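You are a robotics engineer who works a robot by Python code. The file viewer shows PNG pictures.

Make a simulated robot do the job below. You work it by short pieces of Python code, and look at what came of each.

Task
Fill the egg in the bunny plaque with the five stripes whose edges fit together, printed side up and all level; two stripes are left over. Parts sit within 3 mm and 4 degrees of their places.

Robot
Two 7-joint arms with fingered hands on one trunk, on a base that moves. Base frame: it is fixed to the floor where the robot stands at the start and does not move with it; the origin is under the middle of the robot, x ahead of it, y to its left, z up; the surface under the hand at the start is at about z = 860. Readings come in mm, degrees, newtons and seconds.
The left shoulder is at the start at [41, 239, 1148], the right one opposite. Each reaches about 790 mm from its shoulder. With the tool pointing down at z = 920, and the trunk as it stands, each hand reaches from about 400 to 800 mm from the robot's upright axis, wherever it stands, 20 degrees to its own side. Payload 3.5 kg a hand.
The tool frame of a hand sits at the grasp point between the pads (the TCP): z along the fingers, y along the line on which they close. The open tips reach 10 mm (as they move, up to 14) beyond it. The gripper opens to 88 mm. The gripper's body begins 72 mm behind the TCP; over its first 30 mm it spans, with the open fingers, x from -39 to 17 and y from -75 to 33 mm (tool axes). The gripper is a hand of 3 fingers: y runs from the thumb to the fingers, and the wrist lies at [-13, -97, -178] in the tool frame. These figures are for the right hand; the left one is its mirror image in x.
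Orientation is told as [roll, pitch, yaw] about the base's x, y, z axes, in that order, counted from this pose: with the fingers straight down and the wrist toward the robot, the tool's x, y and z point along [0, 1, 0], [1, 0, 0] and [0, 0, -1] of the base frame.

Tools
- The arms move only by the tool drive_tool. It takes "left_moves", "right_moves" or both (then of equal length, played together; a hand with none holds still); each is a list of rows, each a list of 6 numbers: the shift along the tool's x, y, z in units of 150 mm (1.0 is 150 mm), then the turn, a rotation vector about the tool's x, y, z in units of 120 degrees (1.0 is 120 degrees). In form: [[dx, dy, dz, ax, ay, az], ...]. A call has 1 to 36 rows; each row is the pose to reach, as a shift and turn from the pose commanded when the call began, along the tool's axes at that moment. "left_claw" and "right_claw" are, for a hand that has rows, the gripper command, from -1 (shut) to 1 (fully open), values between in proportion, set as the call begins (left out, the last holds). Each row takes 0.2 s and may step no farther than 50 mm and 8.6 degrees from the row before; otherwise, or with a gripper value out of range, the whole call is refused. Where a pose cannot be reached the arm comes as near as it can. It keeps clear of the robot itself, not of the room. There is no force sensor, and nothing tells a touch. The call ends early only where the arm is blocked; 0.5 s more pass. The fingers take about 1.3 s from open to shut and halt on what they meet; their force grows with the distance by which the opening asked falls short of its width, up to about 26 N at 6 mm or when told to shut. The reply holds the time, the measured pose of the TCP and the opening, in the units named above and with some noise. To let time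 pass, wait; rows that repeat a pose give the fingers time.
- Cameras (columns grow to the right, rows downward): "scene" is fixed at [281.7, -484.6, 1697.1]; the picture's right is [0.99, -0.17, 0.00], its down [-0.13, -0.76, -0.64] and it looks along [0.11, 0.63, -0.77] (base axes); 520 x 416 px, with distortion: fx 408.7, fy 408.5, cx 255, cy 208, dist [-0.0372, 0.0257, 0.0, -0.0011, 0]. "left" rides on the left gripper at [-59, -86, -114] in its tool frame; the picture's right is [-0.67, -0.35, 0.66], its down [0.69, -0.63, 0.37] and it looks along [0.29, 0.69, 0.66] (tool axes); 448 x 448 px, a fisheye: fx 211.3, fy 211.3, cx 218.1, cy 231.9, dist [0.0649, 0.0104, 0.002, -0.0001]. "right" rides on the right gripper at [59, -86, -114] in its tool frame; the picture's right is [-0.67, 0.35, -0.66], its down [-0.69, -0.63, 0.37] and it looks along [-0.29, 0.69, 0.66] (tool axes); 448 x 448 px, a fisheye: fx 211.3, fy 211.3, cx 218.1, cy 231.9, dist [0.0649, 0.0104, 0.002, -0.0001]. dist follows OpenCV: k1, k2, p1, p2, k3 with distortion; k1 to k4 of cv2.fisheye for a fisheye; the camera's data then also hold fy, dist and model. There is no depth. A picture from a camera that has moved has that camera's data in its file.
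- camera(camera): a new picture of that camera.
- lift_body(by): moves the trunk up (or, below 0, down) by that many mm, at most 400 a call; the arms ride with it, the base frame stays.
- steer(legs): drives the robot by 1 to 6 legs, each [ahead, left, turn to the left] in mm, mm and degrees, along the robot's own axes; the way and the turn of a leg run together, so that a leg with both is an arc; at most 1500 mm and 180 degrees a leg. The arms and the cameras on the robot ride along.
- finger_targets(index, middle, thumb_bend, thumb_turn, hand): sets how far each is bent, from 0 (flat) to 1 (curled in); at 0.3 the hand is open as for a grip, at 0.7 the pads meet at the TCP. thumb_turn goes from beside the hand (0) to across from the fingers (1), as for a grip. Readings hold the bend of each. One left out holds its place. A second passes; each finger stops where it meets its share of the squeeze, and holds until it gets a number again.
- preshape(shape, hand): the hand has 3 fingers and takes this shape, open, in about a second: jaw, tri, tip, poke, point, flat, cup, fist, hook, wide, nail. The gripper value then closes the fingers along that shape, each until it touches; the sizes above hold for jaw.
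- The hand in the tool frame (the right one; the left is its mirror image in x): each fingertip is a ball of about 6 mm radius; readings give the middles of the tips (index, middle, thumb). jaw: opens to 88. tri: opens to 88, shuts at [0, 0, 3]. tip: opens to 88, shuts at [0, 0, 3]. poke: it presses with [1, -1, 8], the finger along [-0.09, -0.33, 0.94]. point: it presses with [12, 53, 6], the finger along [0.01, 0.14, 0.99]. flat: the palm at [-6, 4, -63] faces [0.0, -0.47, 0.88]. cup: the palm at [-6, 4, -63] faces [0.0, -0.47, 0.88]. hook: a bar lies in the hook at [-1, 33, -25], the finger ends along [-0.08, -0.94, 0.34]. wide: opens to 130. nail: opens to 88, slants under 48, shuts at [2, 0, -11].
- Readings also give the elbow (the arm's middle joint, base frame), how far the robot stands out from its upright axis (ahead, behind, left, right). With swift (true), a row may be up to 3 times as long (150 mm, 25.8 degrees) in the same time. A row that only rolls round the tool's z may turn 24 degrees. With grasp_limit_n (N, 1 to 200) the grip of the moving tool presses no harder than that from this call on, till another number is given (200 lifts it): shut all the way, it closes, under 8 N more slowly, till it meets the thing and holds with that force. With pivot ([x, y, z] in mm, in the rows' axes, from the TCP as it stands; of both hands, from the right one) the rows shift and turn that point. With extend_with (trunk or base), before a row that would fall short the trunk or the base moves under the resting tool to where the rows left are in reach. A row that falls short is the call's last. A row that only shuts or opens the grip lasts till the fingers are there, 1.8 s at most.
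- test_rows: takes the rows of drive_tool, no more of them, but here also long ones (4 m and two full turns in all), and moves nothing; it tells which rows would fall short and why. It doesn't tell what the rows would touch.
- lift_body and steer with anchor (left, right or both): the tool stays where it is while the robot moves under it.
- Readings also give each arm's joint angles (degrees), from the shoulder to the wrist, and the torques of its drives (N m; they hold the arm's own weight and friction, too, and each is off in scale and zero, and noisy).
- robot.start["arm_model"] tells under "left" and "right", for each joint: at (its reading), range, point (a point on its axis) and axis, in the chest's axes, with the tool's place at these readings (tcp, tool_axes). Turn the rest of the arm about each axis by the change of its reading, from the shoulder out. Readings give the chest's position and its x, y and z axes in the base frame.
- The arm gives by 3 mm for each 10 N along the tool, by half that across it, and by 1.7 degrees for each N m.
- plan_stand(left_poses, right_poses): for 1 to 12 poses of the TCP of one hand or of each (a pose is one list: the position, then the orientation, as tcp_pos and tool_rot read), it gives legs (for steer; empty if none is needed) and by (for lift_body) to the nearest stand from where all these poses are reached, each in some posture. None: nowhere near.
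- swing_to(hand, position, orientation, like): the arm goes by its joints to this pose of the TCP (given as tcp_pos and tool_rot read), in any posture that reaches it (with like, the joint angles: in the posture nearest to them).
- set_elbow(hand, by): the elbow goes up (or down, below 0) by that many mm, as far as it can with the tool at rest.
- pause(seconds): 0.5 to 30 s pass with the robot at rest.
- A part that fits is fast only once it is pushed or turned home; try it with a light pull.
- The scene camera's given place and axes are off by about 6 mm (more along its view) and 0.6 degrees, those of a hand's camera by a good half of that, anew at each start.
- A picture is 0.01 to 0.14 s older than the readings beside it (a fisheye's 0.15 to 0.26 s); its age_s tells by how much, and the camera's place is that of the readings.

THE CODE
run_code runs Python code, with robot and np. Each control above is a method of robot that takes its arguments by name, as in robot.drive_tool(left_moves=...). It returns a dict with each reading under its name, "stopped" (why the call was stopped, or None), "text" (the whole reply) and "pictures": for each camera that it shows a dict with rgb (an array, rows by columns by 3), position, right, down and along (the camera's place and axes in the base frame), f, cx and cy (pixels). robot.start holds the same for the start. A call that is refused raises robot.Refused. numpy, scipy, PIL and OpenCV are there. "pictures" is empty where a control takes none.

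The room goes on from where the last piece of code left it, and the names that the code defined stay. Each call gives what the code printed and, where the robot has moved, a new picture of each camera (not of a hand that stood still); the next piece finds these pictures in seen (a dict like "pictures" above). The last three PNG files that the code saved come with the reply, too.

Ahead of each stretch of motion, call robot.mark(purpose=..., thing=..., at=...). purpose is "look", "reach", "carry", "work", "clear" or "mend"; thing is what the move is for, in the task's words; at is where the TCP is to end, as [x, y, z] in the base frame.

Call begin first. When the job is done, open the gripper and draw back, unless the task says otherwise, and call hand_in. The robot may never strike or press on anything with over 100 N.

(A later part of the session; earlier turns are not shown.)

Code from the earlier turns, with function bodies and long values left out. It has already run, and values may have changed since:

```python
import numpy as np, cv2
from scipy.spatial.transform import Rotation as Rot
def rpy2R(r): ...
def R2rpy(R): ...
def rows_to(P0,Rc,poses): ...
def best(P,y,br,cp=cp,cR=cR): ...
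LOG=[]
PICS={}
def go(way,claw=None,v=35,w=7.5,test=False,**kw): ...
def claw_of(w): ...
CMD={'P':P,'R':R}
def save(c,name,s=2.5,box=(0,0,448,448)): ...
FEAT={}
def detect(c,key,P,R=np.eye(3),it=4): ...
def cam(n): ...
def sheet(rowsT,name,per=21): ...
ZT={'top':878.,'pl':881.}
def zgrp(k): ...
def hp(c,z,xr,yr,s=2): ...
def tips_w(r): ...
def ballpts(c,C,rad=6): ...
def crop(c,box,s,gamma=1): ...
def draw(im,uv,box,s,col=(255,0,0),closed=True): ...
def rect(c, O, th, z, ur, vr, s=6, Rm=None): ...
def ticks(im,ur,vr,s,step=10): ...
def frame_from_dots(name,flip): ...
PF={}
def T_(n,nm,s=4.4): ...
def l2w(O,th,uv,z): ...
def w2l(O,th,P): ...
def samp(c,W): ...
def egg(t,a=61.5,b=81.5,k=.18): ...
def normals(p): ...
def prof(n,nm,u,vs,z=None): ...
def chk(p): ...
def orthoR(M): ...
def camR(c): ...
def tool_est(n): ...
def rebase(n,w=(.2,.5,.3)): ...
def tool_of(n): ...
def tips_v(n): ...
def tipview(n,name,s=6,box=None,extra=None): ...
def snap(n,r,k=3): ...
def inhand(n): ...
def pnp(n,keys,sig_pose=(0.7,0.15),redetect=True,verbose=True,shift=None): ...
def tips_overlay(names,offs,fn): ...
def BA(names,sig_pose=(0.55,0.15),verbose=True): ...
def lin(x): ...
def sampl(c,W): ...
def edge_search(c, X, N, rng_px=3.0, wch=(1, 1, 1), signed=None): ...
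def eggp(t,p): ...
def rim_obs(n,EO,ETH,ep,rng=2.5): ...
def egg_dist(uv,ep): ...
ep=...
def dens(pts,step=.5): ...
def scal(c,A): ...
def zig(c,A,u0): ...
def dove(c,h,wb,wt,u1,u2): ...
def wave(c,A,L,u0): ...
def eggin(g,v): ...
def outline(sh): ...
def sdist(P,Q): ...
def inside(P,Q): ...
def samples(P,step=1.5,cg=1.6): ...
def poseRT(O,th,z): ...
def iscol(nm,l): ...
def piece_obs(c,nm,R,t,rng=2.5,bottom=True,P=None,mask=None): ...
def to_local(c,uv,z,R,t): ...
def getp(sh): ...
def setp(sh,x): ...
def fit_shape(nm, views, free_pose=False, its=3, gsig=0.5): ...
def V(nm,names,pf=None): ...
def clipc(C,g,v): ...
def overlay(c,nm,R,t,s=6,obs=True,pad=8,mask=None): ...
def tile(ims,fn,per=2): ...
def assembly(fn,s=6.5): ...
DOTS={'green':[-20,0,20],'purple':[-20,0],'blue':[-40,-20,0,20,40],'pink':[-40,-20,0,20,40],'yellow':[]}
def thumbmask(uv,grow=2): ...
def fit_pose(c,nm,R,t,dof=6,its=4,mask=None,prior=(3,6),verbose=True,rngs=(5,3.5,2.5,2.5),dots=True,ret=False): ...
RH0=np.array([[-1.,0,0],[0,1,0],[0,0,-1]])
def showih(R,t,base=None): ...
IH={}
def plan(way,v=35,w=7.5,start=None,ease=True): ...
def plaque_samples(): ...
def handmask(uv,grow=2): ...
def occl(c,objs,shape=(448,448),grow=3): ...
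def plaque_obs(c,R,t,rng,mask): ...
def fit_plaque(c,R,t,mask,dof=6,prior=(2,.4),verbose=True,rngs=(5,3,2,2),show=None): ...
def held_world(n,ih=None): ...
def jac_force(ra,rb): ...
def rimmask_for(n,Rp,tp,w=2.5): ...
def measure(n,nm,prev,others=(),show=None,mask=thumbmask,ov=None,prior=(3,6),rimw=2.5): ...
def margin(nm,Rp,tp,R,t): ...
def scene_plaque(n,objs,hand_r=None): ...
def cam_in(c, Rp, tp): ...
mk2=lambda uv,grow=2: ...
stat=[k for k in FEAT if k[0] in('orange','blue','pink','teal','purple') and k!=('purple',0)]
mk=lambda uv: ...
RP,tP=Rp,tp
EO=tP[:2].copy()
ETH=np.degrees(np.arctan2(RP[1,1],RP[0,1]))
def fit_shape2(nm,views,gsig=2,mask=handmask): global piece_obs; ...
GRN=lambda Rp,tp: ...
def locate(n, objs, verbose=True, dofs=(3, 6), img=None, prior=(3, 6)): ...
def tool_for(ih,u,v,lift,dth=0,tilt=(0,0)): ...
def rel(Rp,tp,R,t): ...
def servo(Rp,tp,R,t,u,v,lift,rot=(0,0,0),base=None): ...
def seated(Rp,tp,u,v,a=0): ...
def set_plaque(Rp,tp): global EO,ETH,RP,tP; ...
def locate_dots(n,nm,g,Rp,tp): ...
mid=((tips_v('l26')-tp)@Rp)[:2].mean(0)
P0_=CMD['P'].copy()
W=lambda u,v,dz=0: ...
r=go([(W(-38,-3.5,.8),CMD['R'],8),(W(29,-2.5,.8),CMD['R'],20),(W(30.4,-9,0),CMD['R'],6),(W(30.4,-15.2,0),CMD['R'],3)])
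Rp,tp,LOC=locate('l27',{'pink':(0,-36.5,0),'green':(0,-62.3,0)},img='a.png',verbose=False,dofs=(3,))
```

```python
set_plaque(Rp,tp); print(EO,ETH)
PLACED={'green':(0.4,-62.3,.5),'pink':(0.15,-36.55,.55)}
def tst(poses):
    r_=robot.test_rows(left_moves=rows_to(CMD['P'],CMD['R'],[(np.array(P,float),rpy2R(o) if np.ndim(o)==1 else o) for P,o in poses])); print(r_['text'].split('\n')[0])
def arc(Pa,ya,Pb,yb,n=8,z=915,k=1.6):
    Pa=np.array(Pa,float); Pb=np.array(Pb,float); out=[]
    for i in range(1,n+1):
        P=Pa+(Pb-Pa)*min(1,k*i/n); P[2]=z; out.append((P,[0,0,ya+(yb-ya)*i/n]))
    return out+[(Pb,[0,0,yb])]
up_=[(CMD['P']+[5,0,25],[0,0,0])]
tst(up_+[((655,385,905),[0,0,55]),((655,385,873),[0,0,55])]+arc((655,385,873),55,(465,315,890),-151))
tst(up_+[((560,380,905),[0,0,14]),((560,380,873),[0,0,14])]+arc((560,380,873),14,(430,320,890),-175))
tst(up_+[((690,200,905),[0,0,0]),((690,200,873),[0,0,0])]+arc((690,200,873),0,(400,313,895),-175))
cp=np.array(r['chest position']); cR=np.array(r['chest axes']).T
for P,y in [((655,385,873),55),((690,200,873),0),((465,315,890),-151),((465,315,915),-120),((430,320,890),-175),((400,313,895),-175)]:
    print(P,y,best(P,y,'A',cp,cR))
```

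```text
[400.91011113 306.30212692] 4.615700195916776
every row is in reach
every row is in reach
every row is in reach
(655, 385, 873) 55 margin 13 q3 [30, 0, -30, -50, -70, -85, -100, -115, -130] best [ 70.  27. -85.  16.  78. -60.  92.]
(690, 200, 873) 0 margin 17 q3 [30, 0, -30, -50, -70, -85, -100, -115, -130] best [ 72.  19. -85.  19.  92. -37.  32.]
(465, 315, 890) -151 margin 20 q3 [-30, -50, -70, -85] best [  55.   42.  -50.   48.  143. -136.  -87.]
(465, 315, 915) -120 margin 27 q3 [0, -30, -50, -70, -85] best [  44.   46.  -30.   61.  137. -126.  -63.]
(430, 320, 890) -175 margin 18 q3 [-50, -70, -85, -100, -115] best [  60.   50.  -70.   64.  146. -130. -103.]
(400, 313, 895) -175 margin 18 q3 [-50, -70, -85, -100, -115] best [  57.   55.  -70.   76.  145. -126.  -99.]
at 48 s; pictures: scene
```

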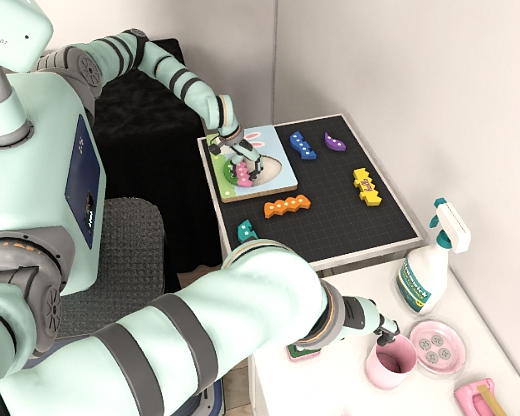

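```python
robot.mark(purpose='reach',thing='purple stripe',at=[657,386,873])
Rk,tk=poseRT(PF['purple'][0],PF['purple'][1],ZT['top'])
Gq=l2w(PF['purple'][0],PF['purple'][1],[-9.2,4.8],903.); print(Gq)
way=[(CMD['P']+RP@np.array([0,3,5]),CMD['R'],8),(CMD['P']+np.array([22,6,24.]),[-1.5,8,-2],20),(Gq+[-25,-8,14],[0,0,48],40),(Gq,[0,0,55.5],20)]
r=go(way,claw=claw_of(46))
snap('l28',r); save(PICS['l28'],'a.png')
```

```text
[660.44940703 381.193889   903.        ]
t 51.9 stop None tcp [660.2, 381.7, 903.3] [0.2, -0.2, 55.5] open 45.6 tips [[-5.2, 28.2, 3.5], [8.9, 29.1, 3.2], [0.3, -29.8, 1.5]] q [63.3, 30.6, -46.1, 31.0, 48.1, -77.1, 96.0] chest [-12.9, -0.6, 1248.9]
  cmd [660.4 381.2 903. ] [ 0.   0.  55.5] rows 13
at 52 s; pictures: scene, left, a.png
```

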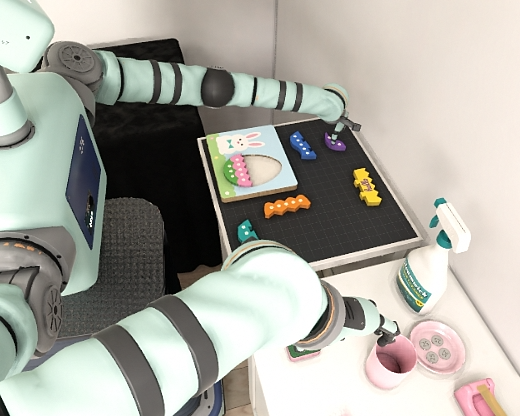

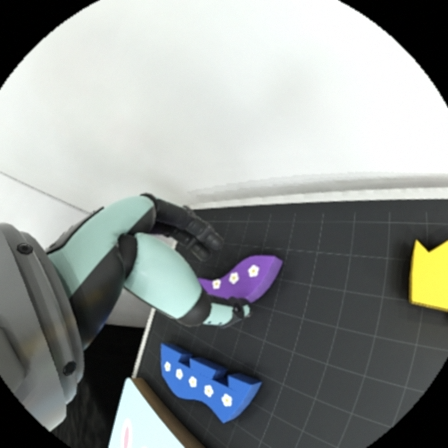

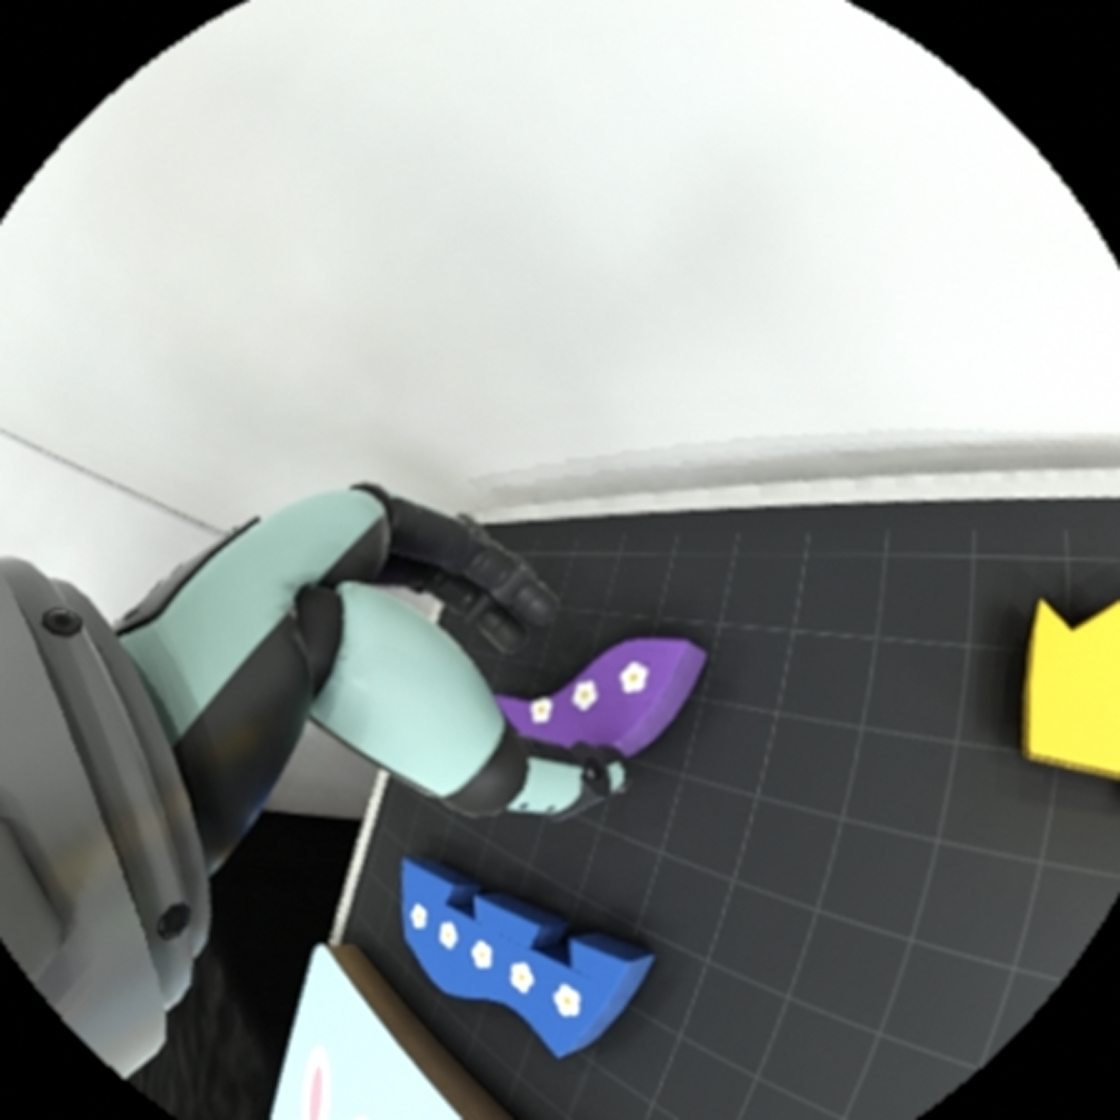

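```python
pnp('l28',[k for k in stat if k[0] in('blue','purple')],sig_pose=(1,.2))
c=cam('l28'); D=[detect(c,('purple',i),FEAT[('purple',i)]) for i in range(3)]; print([(d[1].round(2),d[2]) for d in D])
dd=D[2][1]-D[0][1]; print('purple angle',np.degrees(np.arctan2(-dd[0],dd[1])),PF['purple'])
PF['purple']=(np.mean([d[1][:2] for d in D],0),np.degrees(np.arctan2(-dd[0],dd[1])),20)
DOTS['purple']=[-20,0,20]
fit_shape2('purple',V('purple',['l28','l1','l15']))
fit_shape2('blue',V('blue',['l28','l1','l15']))
tile([overlay(c,nm,R,t,6,mask=handmask) for nm in('purple','blue') for c,R,t in V(nm,['l28','l1'])],'a.png')
```

```text
l28 [('blue', 0), ('blue', 1), ('blue', 2), ('blue', 3), ('blue', 4), ('purple', 1), ('purple', 2)] res 0.21 tool [660.7 380.  903.2] [ 0.23 -0.04 55.36] read- [-0.5  1.7  0.1]
[(array([648.55, 408.01, 875.68]), np.float32(69.5479)), (array([659.63, 391.34, 875.68]), np.float32(75.12968)), (array([670.37, 374.51, 875.68]), np.float32(75.26555))]
purple angle -146.93221013620885 (array([659.73525379, 391.54618272]), np.float64(-148.50088979539768), np.float64(20.258728383106423))
purple [80, 138, 159] med 0.13 [60.34  0.35 -8.04  4.71 66.76 16.28]
blue [272, 172, 194] med 0.09 [ 33.61   0.48 -19.37   8.84  12.74  19.11 -30.32  15.71  16.79   4.84  68.72  16.8 ]
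at 52 s; pictures: a.png
```

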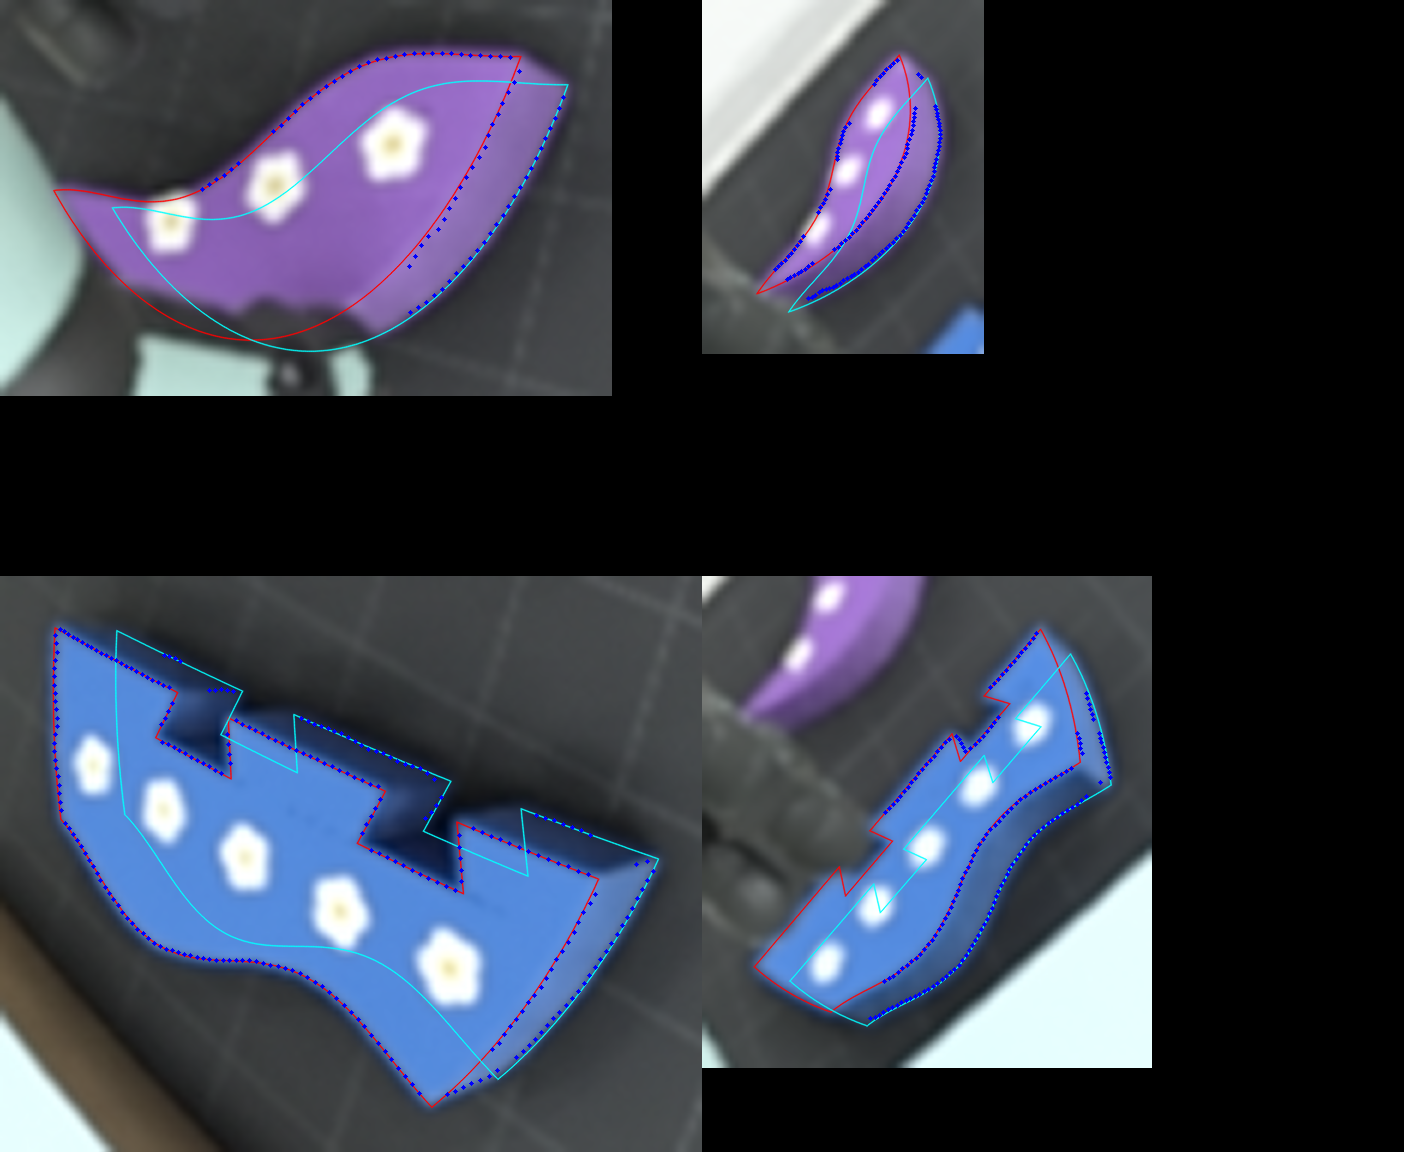

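```python
PF['purple']=(D[1][1][:2],-147.5,20)
Gq=l2w(PF['purple'][0],PF['purple'][1],[-9.0,4.6],873.2)+[-.3,1.0,0]
r=go([(Gq,[0,0,56.5],11)])
snap('l29',r); pnp('l29',[k for k in stat if k[0] in('blue','purple')],sig_pose=(1,.2))
print(w2l(PF['purple'][0],PF['purple'][1],tips_v('l29')).round(1),(tips_v('l29')[:,2]-ZT['top']).round(1))
tipview('l29','a.png',7,[160,190,310,340])
```

```text
t 53.5 stop None tcp [656.3, 383.7, 873.7] [-0.1, -0.2, 56.4] open 45.6 tips [[-5.2, 28.2, 3.5], [8.9, 29.1, 3.2], [0.3, -29.8, 1.5]] q [65.8, 25.8, -54.4, 17.8, 51.1, -66.6, 93.3] chest [-13.0, -0.1, 1249.1]
  cmd [660.3 382.3 873.2] [ 0.   0.  56.5] rows 5
l29 [('blue', 0), ('blue', 1), ('blue', 2), ('blue', 3), ('blue', 4), ('purple', 1), ('purple', 2)] res 0.27 tool [657.  382.6 873.9] [ 0.02 -0.21 56.37] read- [-0.7  1.1 -0.2]
[[  0.7 -21. ]
 [ 14.  -16.1]
 [-17.7  34.2]] [-5.2 -4.9 -3.4]
at 54 s; pictures: scene, left, a.png
```

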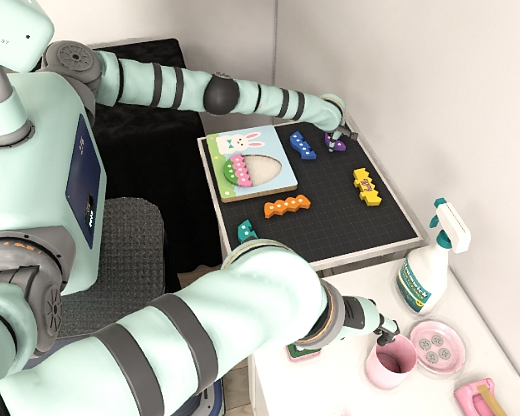

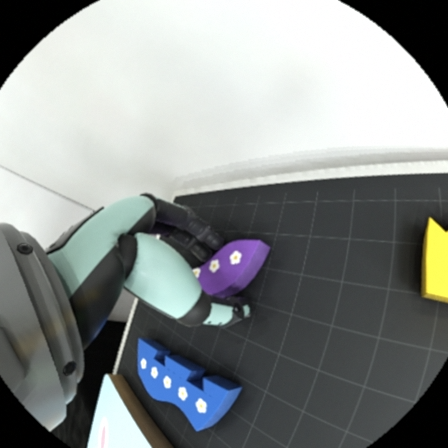

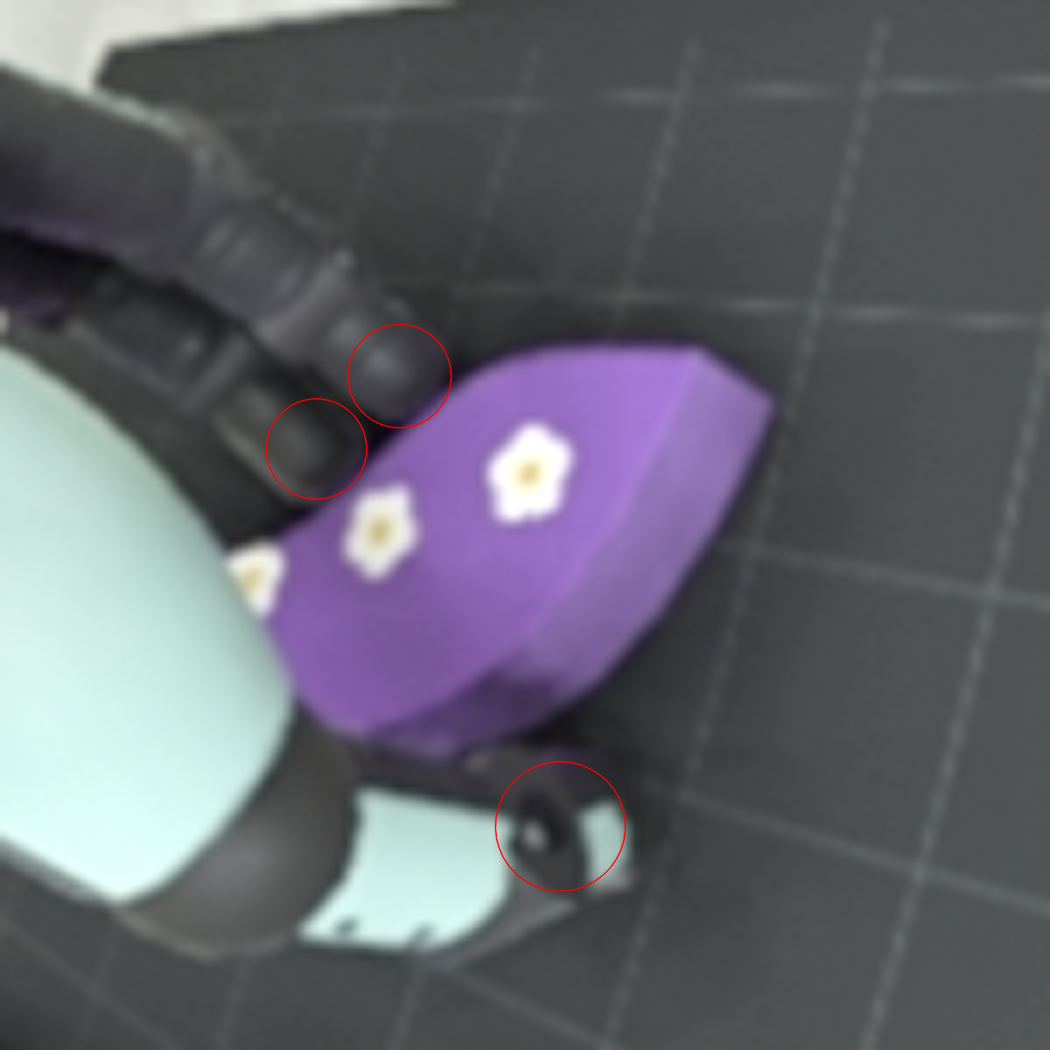

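```python
r=go([(CMD['P']+[0,0,-.6],CMD['R'])],claw=-1,grasp_limit_n=8)
snap('l30',r); pnp('l30',[k for k in stat if k[0] in('blue',)],sig_pose=(1,.2))
P,R=tool_of('l30'); Rk,tk=poseRT(PF['purple'][0],PF['purple'][1],ZT['top'])
RH1=RH0@np.diag([-1,-1,1])
ch=inhand('l30'); IH['l30']=fit_pose(ch,'purple',R.T@Rk,R.T@(tk-P),mask=thumbmask); showih(*IH['l30'],base=RH1)
robot.mark(purpose='carry',thing='purple stripe',at=[465,318,892])
G=CMD['P'].copy(); Rg_=CMD['R'].copy()
r=go([(G+[-2,0,8],Rg_,6),(G+[-16,-6,36],[0,0,50],12)])
snap('l31',r); ch=inhand('l31'); IH['l31']=fit_pose(ch,'purple',*IH['l30'],mask=thumbmask); showih(*IH['l31'],base=RH1)
tile([overlay(inhand(n),'purple',*IH[n],6,mask=thumbmask) for n in('l30','l31')],'a.png')
```

```text
t 55.3 stop None tcp [656.7, 383.6, 873.7] [-0.1, -0.2, 56.4] open 27.2 tips [[-4.9, 19.6, 3.8], [9.1, 19.2, 3.0], [0.3, -18.5, 1.4]] q [66.1, 24.0, -49.1, 14.5, 46.4, -65.1, 91.0] chest [-11.9, -0.6, 1250.7]
  cmd [660.3 382.3 872.6] [ 0.   0.  56.5] rows 1
l30 [('blue', 0), ('blue', 1), ('blue', 2), ('blue', 3), ('blue', 4)] res 0.09 tool [657.1 383.  873.9] [-0.07 -0.19 56.41] read- [-0.4  0.6 -0.2]
purple n 78 dots 2 med px 0.11 sd [0.19 0.15 0.27 0.59 0.6  0.42]
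  in hand t [ 2.83  7.64 -1.73] tilt about u,v,z [ -0.22  -0.99 -23.47]
t 56.7 stop None tcp [642.8, 376.3, 908.6] [-0.3, -0.1, 50.0] open 26.9 tips [[-4.9, 17.5, 3.5], [9.1, 19.2, 3.0], [0.3, -18.5, 1.4]] q [57.0, 37.5, -45.6, 48.7, 50.8, -82.2, 97.8] chest [-12.2, -0.3, 1251.0]
  cmd [644.3 376.3 908.6] [ 0.  0. 50.] rows 6
purple n 77 dots 2 med px 0.08 sd [0.22 0.15 0.25 0.45 0.4  0.33]
  in hand t [ 2.31  6.74 -2.16] tilt about u,v,z [  2.58   3.18 -25.14]
at 57 s; pictures: scene, left, a.png
```

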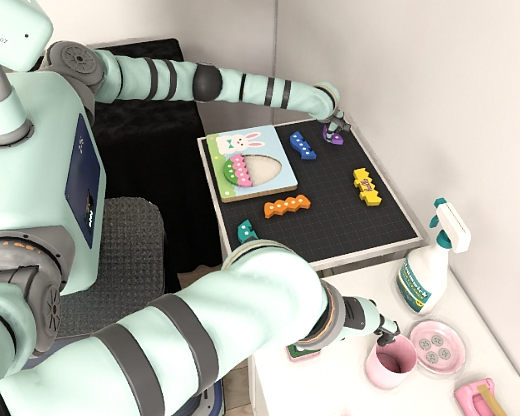

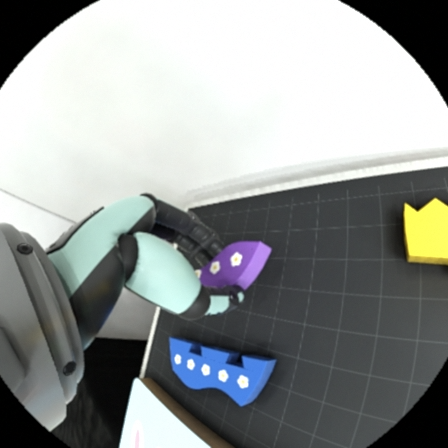

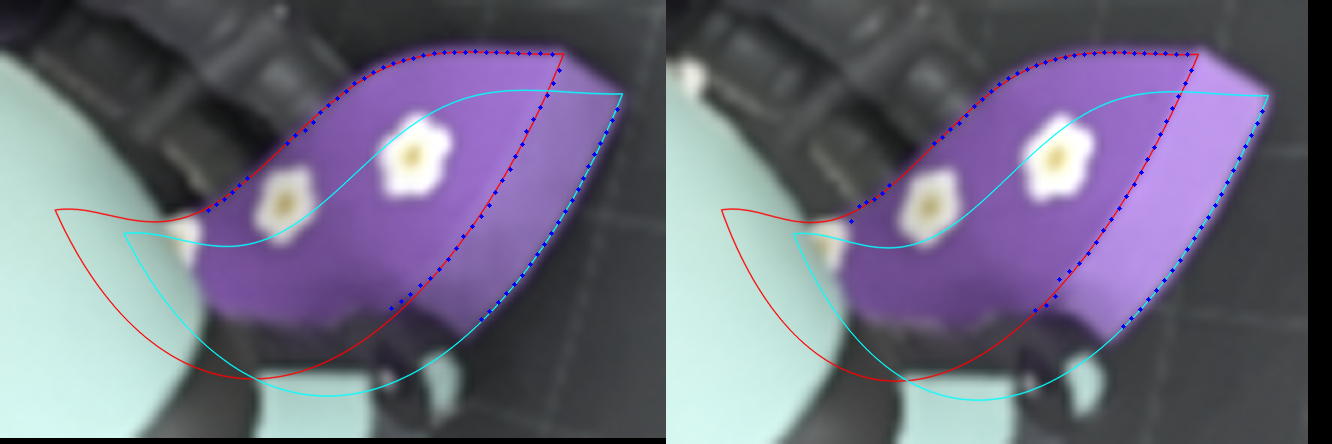

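```python
def turn_way(Pa,Ra,Pb,Rb,zc,total,n=12,k=1.7):
    # yaw turns by `total` degrees while the tool travels; the tilt blends in
    ya=R2rpy(Ra)[2]; Rz=lambda a: Rot.from_euler('z',a,degrees=True).as_matrix()
    rest=Rot.from_matrix((Rz(total)@Ra).T@Rb).as_rotvec(); out=[]
    for i in range(1,n+1):
        f=i/n; g=min(1,k*f); g=np.sin(g*np.pi/2); P=Pa+(Pb-Pa)*g
        P[2]=Pa[2]+(zc-Pa[2])*min(1,4*f) if f<.8 else zc+(Pb[2]-zc)*(f-.8)/.2
        out.append((P,Rz(total*f)@Ra@Rot.from_rotvec(rest*f).as_matrix()))
    return out
Pt,Rt=tool_for(IH['l31'],0,55.5,10.5,tilt=(4,0)); print(Pt,R2rpy(Rt))
tot=R2rpy(Rt)[2]-R2rpy(CMD['R'])[2]; print(tot)
way=turn_way(CMD['P'],CMD['R'],Pt,Rt,915,tot)
go(way,w=8.3,test=True)
```

```text
[461.04146064 315.97686546 897.95586007] [   4.22391821    0.4407324  -150.34131444]
-200.34131443639635
27 left hand would fall short: row 24, 25, 26, 27 (row 24: joint 7 at its end (1 is at the shoulder); short by 1.0 mm and 50.0 degrees; another posture of the arm reaches the last pose; with extend_with the robot looks for a place from which the rows are in reach)
left fingertips at the last pose, as now bent (base frame): [[441.0, 311.0, 895.0], [447.0, 298.0, 896.0], [476.0, 325.0, 897.0]]
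at 57 s; pictures: scene
```

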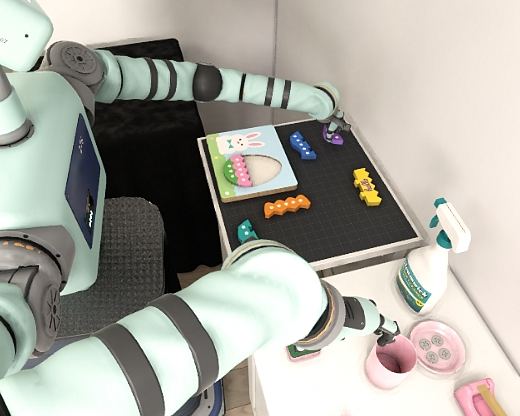

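```python
def tway(way,w=8.3):
    rows=rows_to(CMD['P'],CMD['R'],plan(way,35,w)); return len(rows),robot.test_rows(left_moves=rows)['text'].split('\n')[0][:150]
for k,zc,w in [(1.0,915,8.3),(1.3,915,8.3),(2.5,915,8.3),(4,915,8.3),(1.7,905,8.3),(1.7,930,8.3),(1.7,915,6.5)]:
    print(k,zc,w,tway(turn_way(CMD['P'],CMD['R'],Pt,Rt,zc,tot,k=k),w))
print('level',tway(turn_way(CMD['P'],CMD['R'],Pt,rpy2R([0,0,-150.3]),915,tot,k=1.7)))
```

```text
1.0 915 8.3 (27, 'left hand would fall short: row 24, 25, 26, 27 (row 24: joint 7 at its end (1 is at the shoulder); short by 1.0 mm and 50.0 degrees; another posture o')
1.3 915 8.3 (27, 'left hand would fall short: row 24, 25, 26, 27 (row 24: joint 7 at its end (1 is at the shoulder); short by 1.0 mm and 50.0 degrees; another posture o')
2.5 915 8.3 (27, 'left hand would fall short: row 24, 25, 26, 27 (row 24: joint 7 at its end (1 is at the shoulder); short by 1.0 mm and 50.0 degrees; another posture o')
4 915 8.3 (27, 'left hand would fall short: row 24, 25, 26, 27 (row 24: joint 7 at its end (1 is at the shoulder); short by 1.0 mm and 50.0 degrees; another posture o')
1.7 905 8.3 (27, 'left hand would fall short: row 24, 25, 26, 27 (row 24: joint 7 at its end (1 is at the shoulder); short by 1.0 mm and 50.0 degrees; another posture o')
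1.7 930 8.3 (27, 'left hand would fall short: row 24, 25, 26, 27 (row 24: joint 7 at its end (1 is at the shoulder); short by 1.0 mm and 50.0 degrees; another posture o')
1.7 915 6.5 (33, 'left hand would fall short: row 29, 30, 31, 32, 33 (row 29: joint 7 at its end (1 is at the shoulder); short by 1.0 mm and 53.0 degrees; another postu')
level (27, "left hand would fall short: row 24, 25, 26, 27 (row 24: the arm would meet the robot's body; short by 1.0 mm and 78.0 degrees; another posture of the ")
at 57 s; pictures: scene
```

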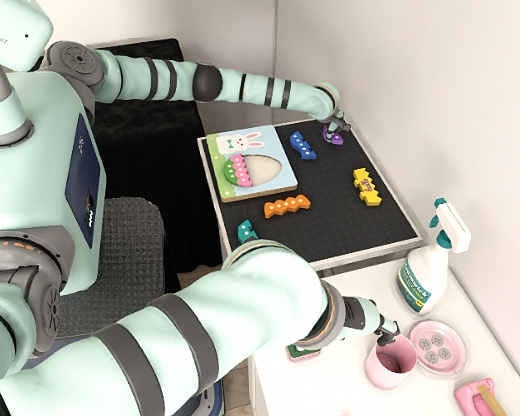

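```python
def rows_to(P0,Rc,poses):
    out=[]; prev=np.zeros(3)
    for P,R in poses:
        rv=Rot.from_matrix(Rc.T@R).as_rotvec(); a=np.linalg.norm(rv)
        if a>1e-6:
            alt=rv/a*(a-2*np.pi)
            if np.linalg.norm(alt-prev)<np.linalg.norm(rv-prev): rv=alt
        prev=rv; out.append([float(x) for x in np.r_[Rc.T@(np.array(P)-P0)/150,np.degrees(rv)/120]])
    return out
res=tway(way); print(res)
if 'every row' in res[1]:
    r=go(way,w=8.3)
    snap('l32',r); OTH=lambda: [(nm,*seated(RP,tP,*g)) for nm,g in PLACED.items()]
    Rp,tp,hw=measure('l32','purple',IH['l31'],others=OTH(),ov='a.png',prior=(1,2),show='b.png'); margin('purple',Rp,tp,*hw)
```

```text
(27, 'every row is in reach')
t 62.7 stop None tcp [459.8, 316.6, 898.9] [4.0, 0.8, -150.3] open 26.9 tips [[-4.9, 17.5, 3.5], [9.1, 19.2, 3.0], [0.3, -18.5, 1.4]] q [53.9, 48.0, -53.3, 56.5, 145.3, -127.4, -91.2] chest [-14.4, -0.2, 1250.8]
  cmd [461. 316. 898.] [   4.2    0.4 -150.3] rows 27
plaque ['eyeL', 'eyeR', 'nose', 'fY', 'fP', 'fW'] res by kind [(0, 25, -0.1), (1, 23, -0.05), (2, 7, 0.46), (3, 73, 0.03), (4, 66, 0.0)] dots [ 0.   0.1  0.  -0.  -0.   0.1 -0.1  0.  -0.1 -0.1 -0.   0.2] sd [0.07 0.05 0.17 0.09 0.06 0.04]
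plaque shift [ 0.23  1.1  -0.15] [ 0.07  0.03 -0.03]
purple n 74 dots 2 med px 0.1 sd [0.25 0.22 0.28 0.45 0.45 0.4 ]
  in hand t [ 1.37  5.48 -3.74] tilt about u,v,z [  3.81   3.93 -25.07]
purple u,v,lift / rot [-1.1  54.74 13.  ] [5.26 1.24 0.18]
   left gap to rim 1.69 at [-41.  -5.] z over rim 8.5;   mid gap to rim 3.26 at [-20.  15.] z over rim 9.9;   right gap to rim 3.59 at [ 45. -12.] z over rim 6.0;
at 63 s; pictures: scene, left, b.png, a.png
```

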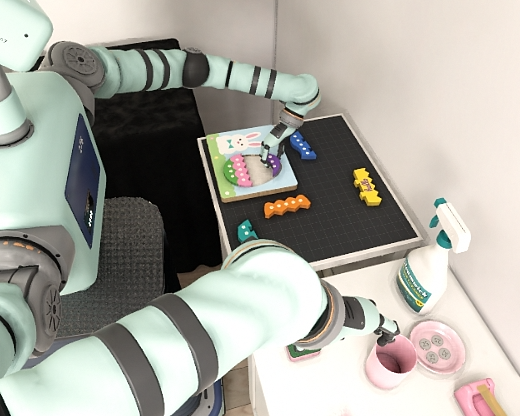

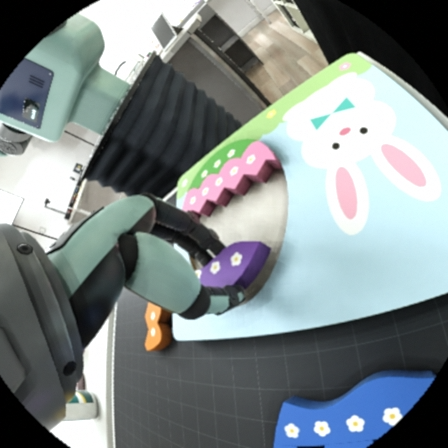

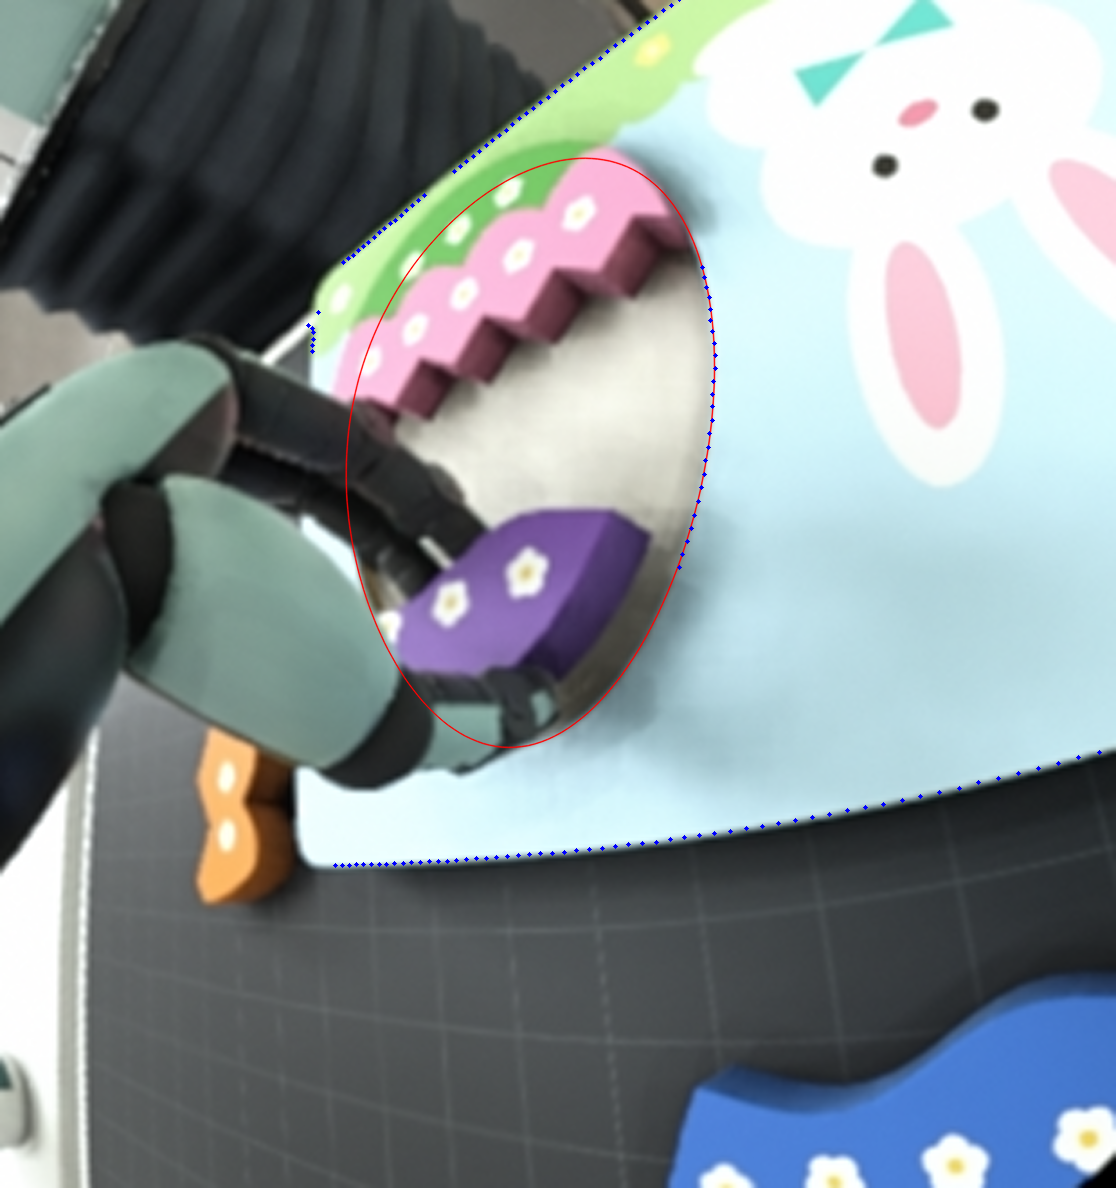

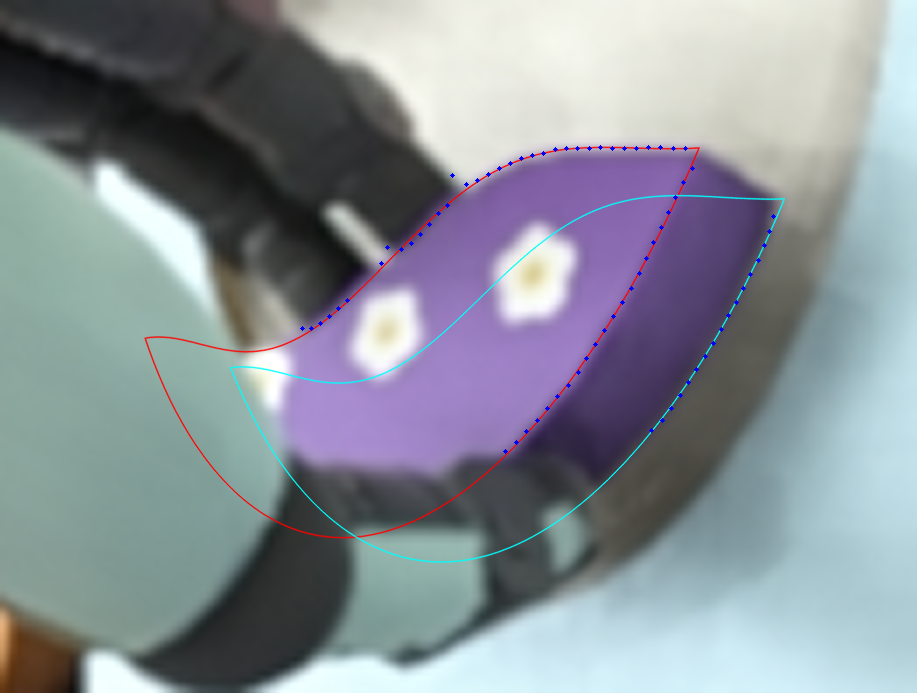

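```python
tv=(tips_v('l32')-tp)@Rp; print(tv.round(1),egg_dist(tv[:,:2],ep).round(1))
print([x.round(2) for x in rel(Rp,tp,*held_world('l32',IH['l31']))])
dz=-(tv[2,2]-7.3); print(dz)
r=go([(CMD['P']+RP@np.array([0.5,0.3,dz]),CMD['R'],4)])
snap('l33',r); Rp,tp,hw=measure('l33','purple',IH['l32'],others=OTH(),ov='a.png',prior=(1,2)); margin('purple',Rp,tp,*hw); jac_force(LOG[-2],LOG[-1])
print(((tips_v('l33')-tp)@Rp).round(1))
```

```text
[[ -1.2  41.5  14.2]
 [ 12.1  45.9  15.7]
 [-11.9  76.2  17.1]] [-39.5 -28.4  -3.6]
[array([ 0.38, 54.05, 11.48]), array([4.23, 0.25, 0.06])]
-9.816313061414206
t 64.1 stop None tcp [459.5, 316.0, 888.7] [4.0, 0.6, -150.2] open 26.9 tips [[-4.9, 17.5, 3.5], [9.1, 19.2, 3.0], [0.3, -18.5, 1.4]] q [53.4, 46.7, -53.0, 54.8, 143.8, -126.7, -92.6] chest [-14.4, -0.2, 1250.8]
  cmd [461.4 315.5 888.1] [   4.2    0.4 -150.3] rows 4
plaque ['eyeL', 'eyeR', 'nose', 'fY', 'fP', 'fW'] res by kind [(0, 26, -0.14), (1, 21, -0.14), (2, 8, -0.05), (3, 65, 0.04), (4, 65, 0.0)] dots [-0.   0.1 -0.   0.1 -0.   0.1 -0.   0.1 -0.1 -0.1  0.1  0.2] sd [0.07 0.05 0.14 0.08 0.05 0.04]
plaque shift [-0.34  0.53 -0.95] [-0.05  0.16 -0.07]
purple n 56 dots 2 med px 0.08 sd [0.58 0.39 0.56 0.5  0.64 0.56]
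  in hand t [ 1.26  5.32 -3.91] tilt about u,v,z [  3.98   3.94 -25.02]
purple u,v,lift / rot [-1.12 55.2   4.  ] [5.4  1.31 0.36]
   left gap to rim 1.47 at [-41.  -5.] z over rim -0.5;   mid gap to rim 2.86 at [-20.  15.] z over rim 1.0;   right gap to rim 3.28 at [ 45. -12.] z over rim -3.1;
dtau [ 0.46 -0.37 -0.21  0.    0.05 -0.04  0.  ] Jz [0.41 0.15 0.21 0.08 0.06 0.   0.01] F [ 0.8 -0.5 -0.4]
[[ -1.1  41.9   5. ]
 [ 12.3  46.3   6.5]
 [-11.8  76.6   7.9]]
at 64 s; pictures: scene, left, a.png
```

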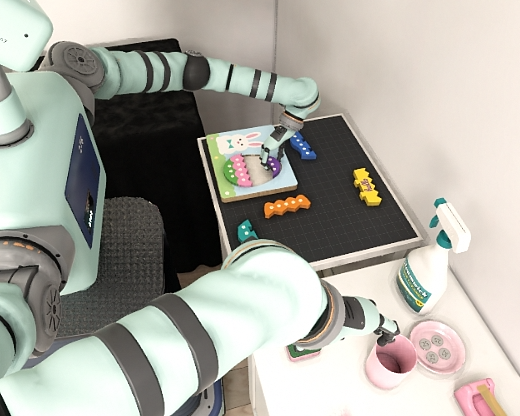

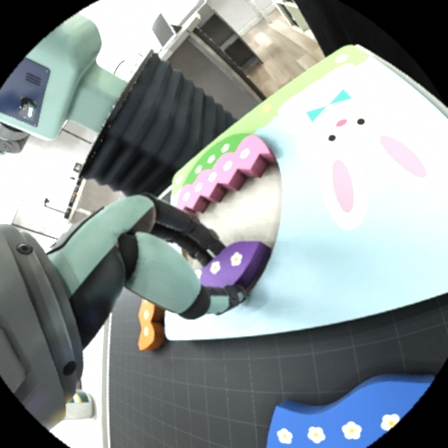

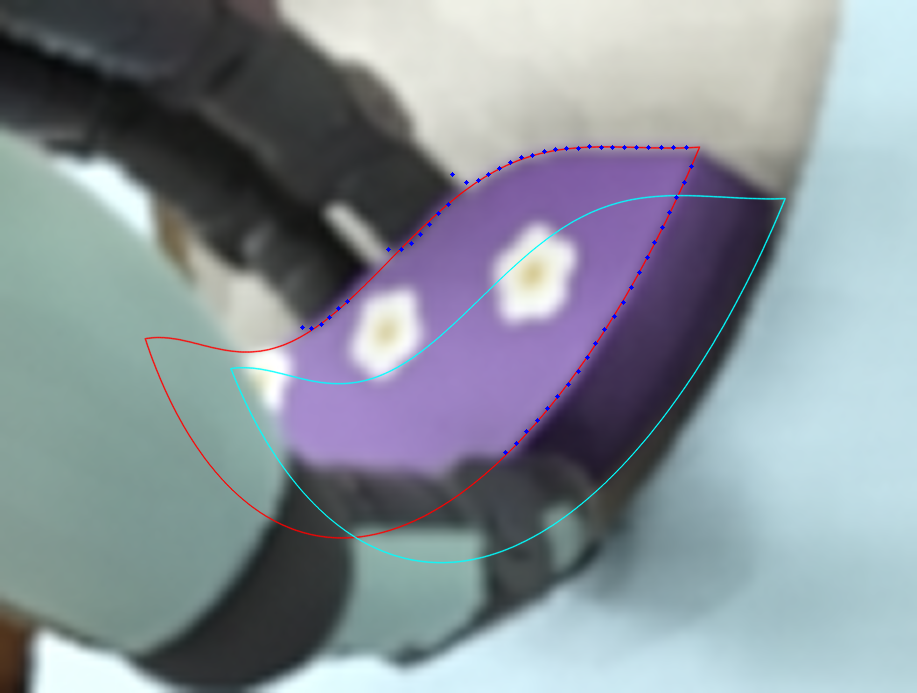

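```python
r=go([(CMD['P'],CMD['R'])],claw=claw_of(38))
snap('l34',r)
Rp,tp,LOC=locate('l34',{'purple':(0,54.5,0),**PLACED},img='a.png',verbose=False); print(((tips_v('l34')-tp)@Rp).round(1))
for nm in LOC: print(nm,locate_dots('l34',nm,LOC[nm],Rp,tp))
```

```text
t 65.6 stop None tcp [459.3, 316.1, 889.1] [4.0, 0.8, -150.2] open 38.4 tips [[-5.4, 24.0, 3.3], [9.5, 24.4, 2.3], [0.5, -27.8, 2.1]] q [53.4, 46.8, -53.0, 54.9, 143.8, -126.7, -92.5] chest [-14.8, -0.4, 1250.8]
  cmd [461.4 315.5 888.1] [   4.2    0.4 -150.3] rows 1
plaque shift [-0.28  1.73 -1.06] [ 0.    0.1  -0.05]
   purple 3 [ 3.22 52.04  0.  ] [-0.   -0.    1.44]
   purple 6 [ 4.78 50.94 -2.03] [-0.45 -1.04  2.05]
   green 3 [  0.31 -61.96   0.  ] [ 0.   -0.    0.56]
   green 6 [  2.02 -64.79  -0.78] [-10.32   1.1   -0.31]
   pink 3 [  0.13 -36.44   0.  ] [0.   0.   0.52]
   pink 6 [  0.11 -36.4    0.03] [-0.2   0.08  0.47]
[[  2.4  35.4   5.4]
 [ 15.9  41.3   7.5]
 [-14.5  84.7   7.8]]
purple None
green (array([  0.47, -62.24,   0.92]), 'scale', np.float64(0.9938), 3)
pink (array([  0.2 , -36.46,   0.46]), 'scale', np.float64(1.0014), 5)
at 66 s; pictures: scene, left, a.png
```

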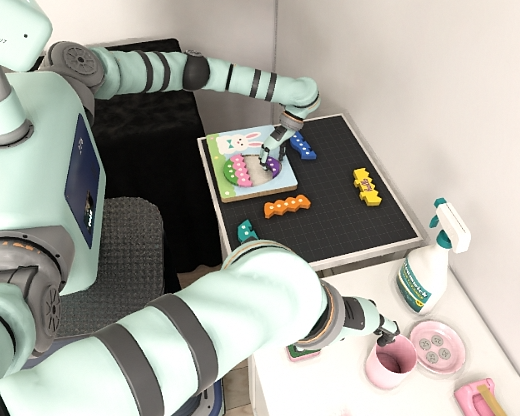

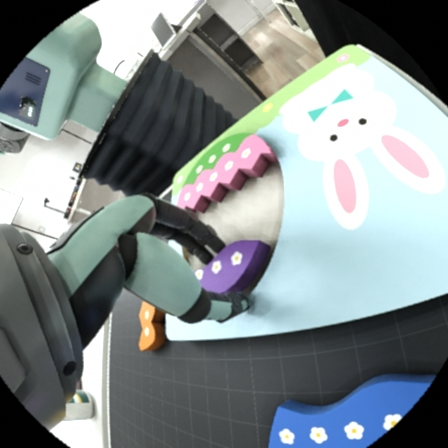

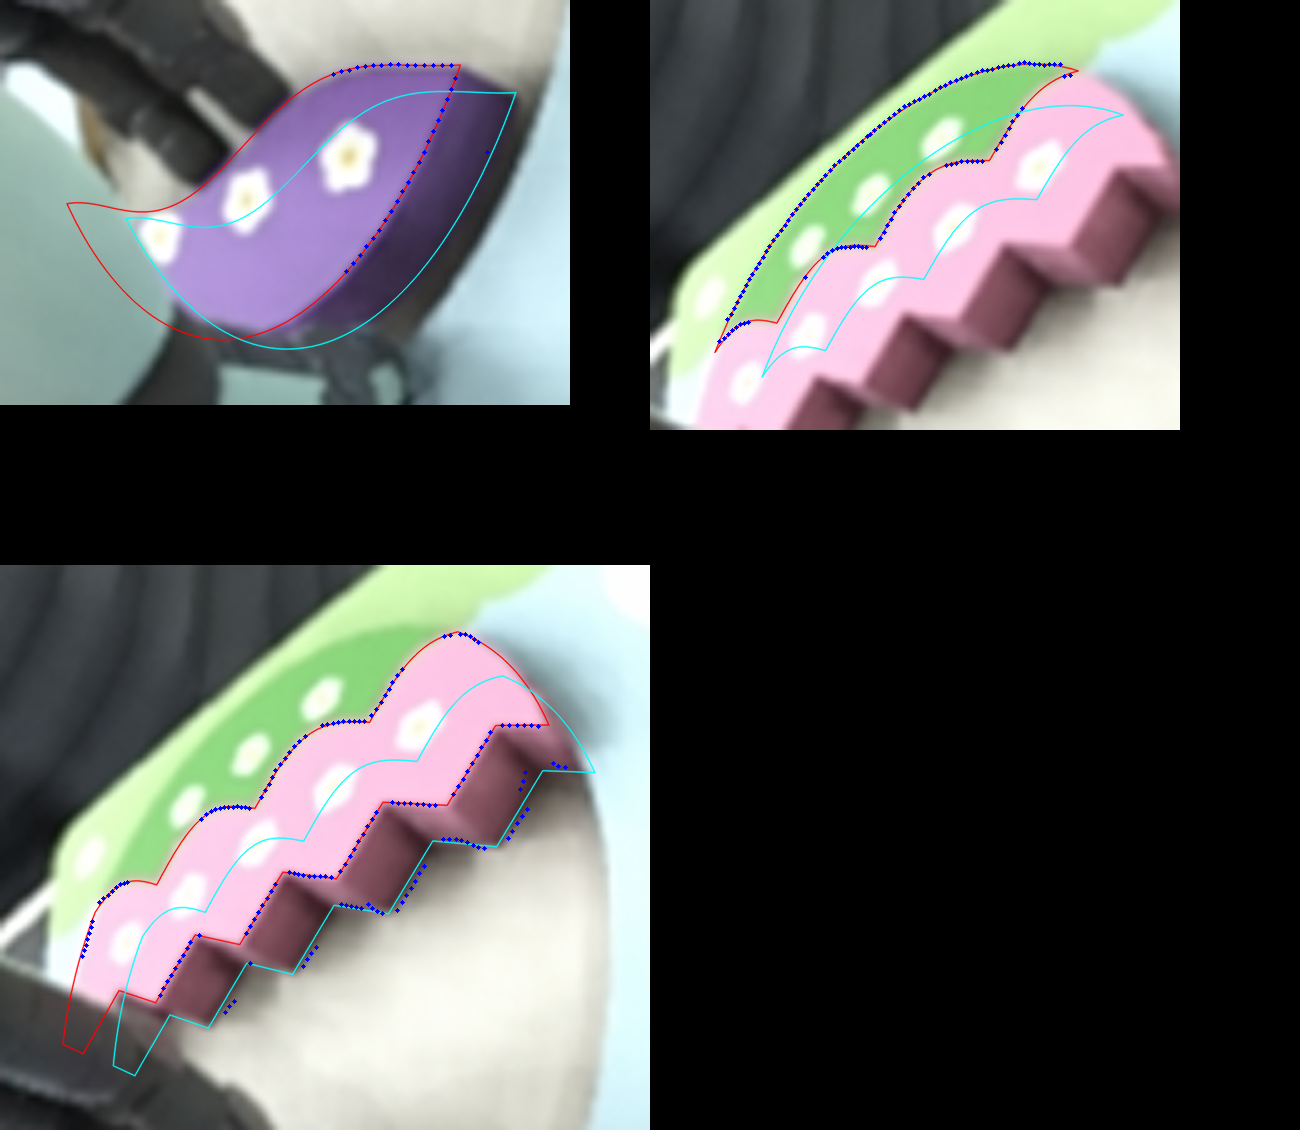

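```python
def about(Pc,Rc,pivot,axis,deg):
    dR=Rot.from_rotvec(np.array(axis)*np.radians(deg)).as_matrix(); return pivot+dR@(Pc-pivot),dR@Rc
tw=tips_v('l34'); Pn,Rn=about(CMD['P'],CMD['R'],tw[2],RP[:,0],3.5)
P2=Pn+RP@np.array([-6,10.2,.8])
robot.mark(purpose='work',thing='purple stripe',at=list(P2.round(0)))
r=go([(Pn+RP@np.array([-2.5,1,.8]),Rn,4),(P2,Rn,4)],w=3.5)
snap('l35',r)
Rp,tp,LOC=locate('l35',{'purple':(0,59.5,0),**PLACED},img='a.png',verbose=False,dofs=(3,)); print(((tips_v('l35')-tp)@Rp).round(1))
margin('purple',Rp,tp,*seated(Rp,tp,*LOC['purple']))
```

```text
t 67.0 stop None tcp [469.4, 321.7, 887.6] [5.6, 3.5, -150.2] open 36.6 tips [[-6.5, 24.0, 1.9], [9.0, 25.1, 1.7], [0.6, -24.2, 2.0]] q [52.7, 47.0, -51.1, 55.1, 139.9, -124.2, -95.6] chest [-14.7, -0.4, 1250.8]
  cmd [471.1 322.3 887.5] [   5.7    3.6 -150.3] rows 6
plaque shift [ 1.12  2.02 -1.12] [ 0.02  0.12 -0.04]
   purple 3 [-0.04 59.54 -0.  ] [ 0.   0.  -0.3]
   green 3 [  0.41 -62.28  -0.  ] [0.   0.   0.48]
   pink 3 [  0.14 -36.68  -0.  ] [ 0.   -0.    0.27]
[[ -3.5  44.1   4.2]
 [ 11.   49.6   5.8]
 [-17.5  90.6   7.8]]
   left gap to rim 0.63 at [-41.  -5.] z over rim -5.0;   mid gap to rim 0.96 at [-20.  15.] z over rim -5.0;   right gap to rim 0.96 at [ 45. -12.] z over rim -5.0;
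at 67 s; pictures: scene, left, a.png
```

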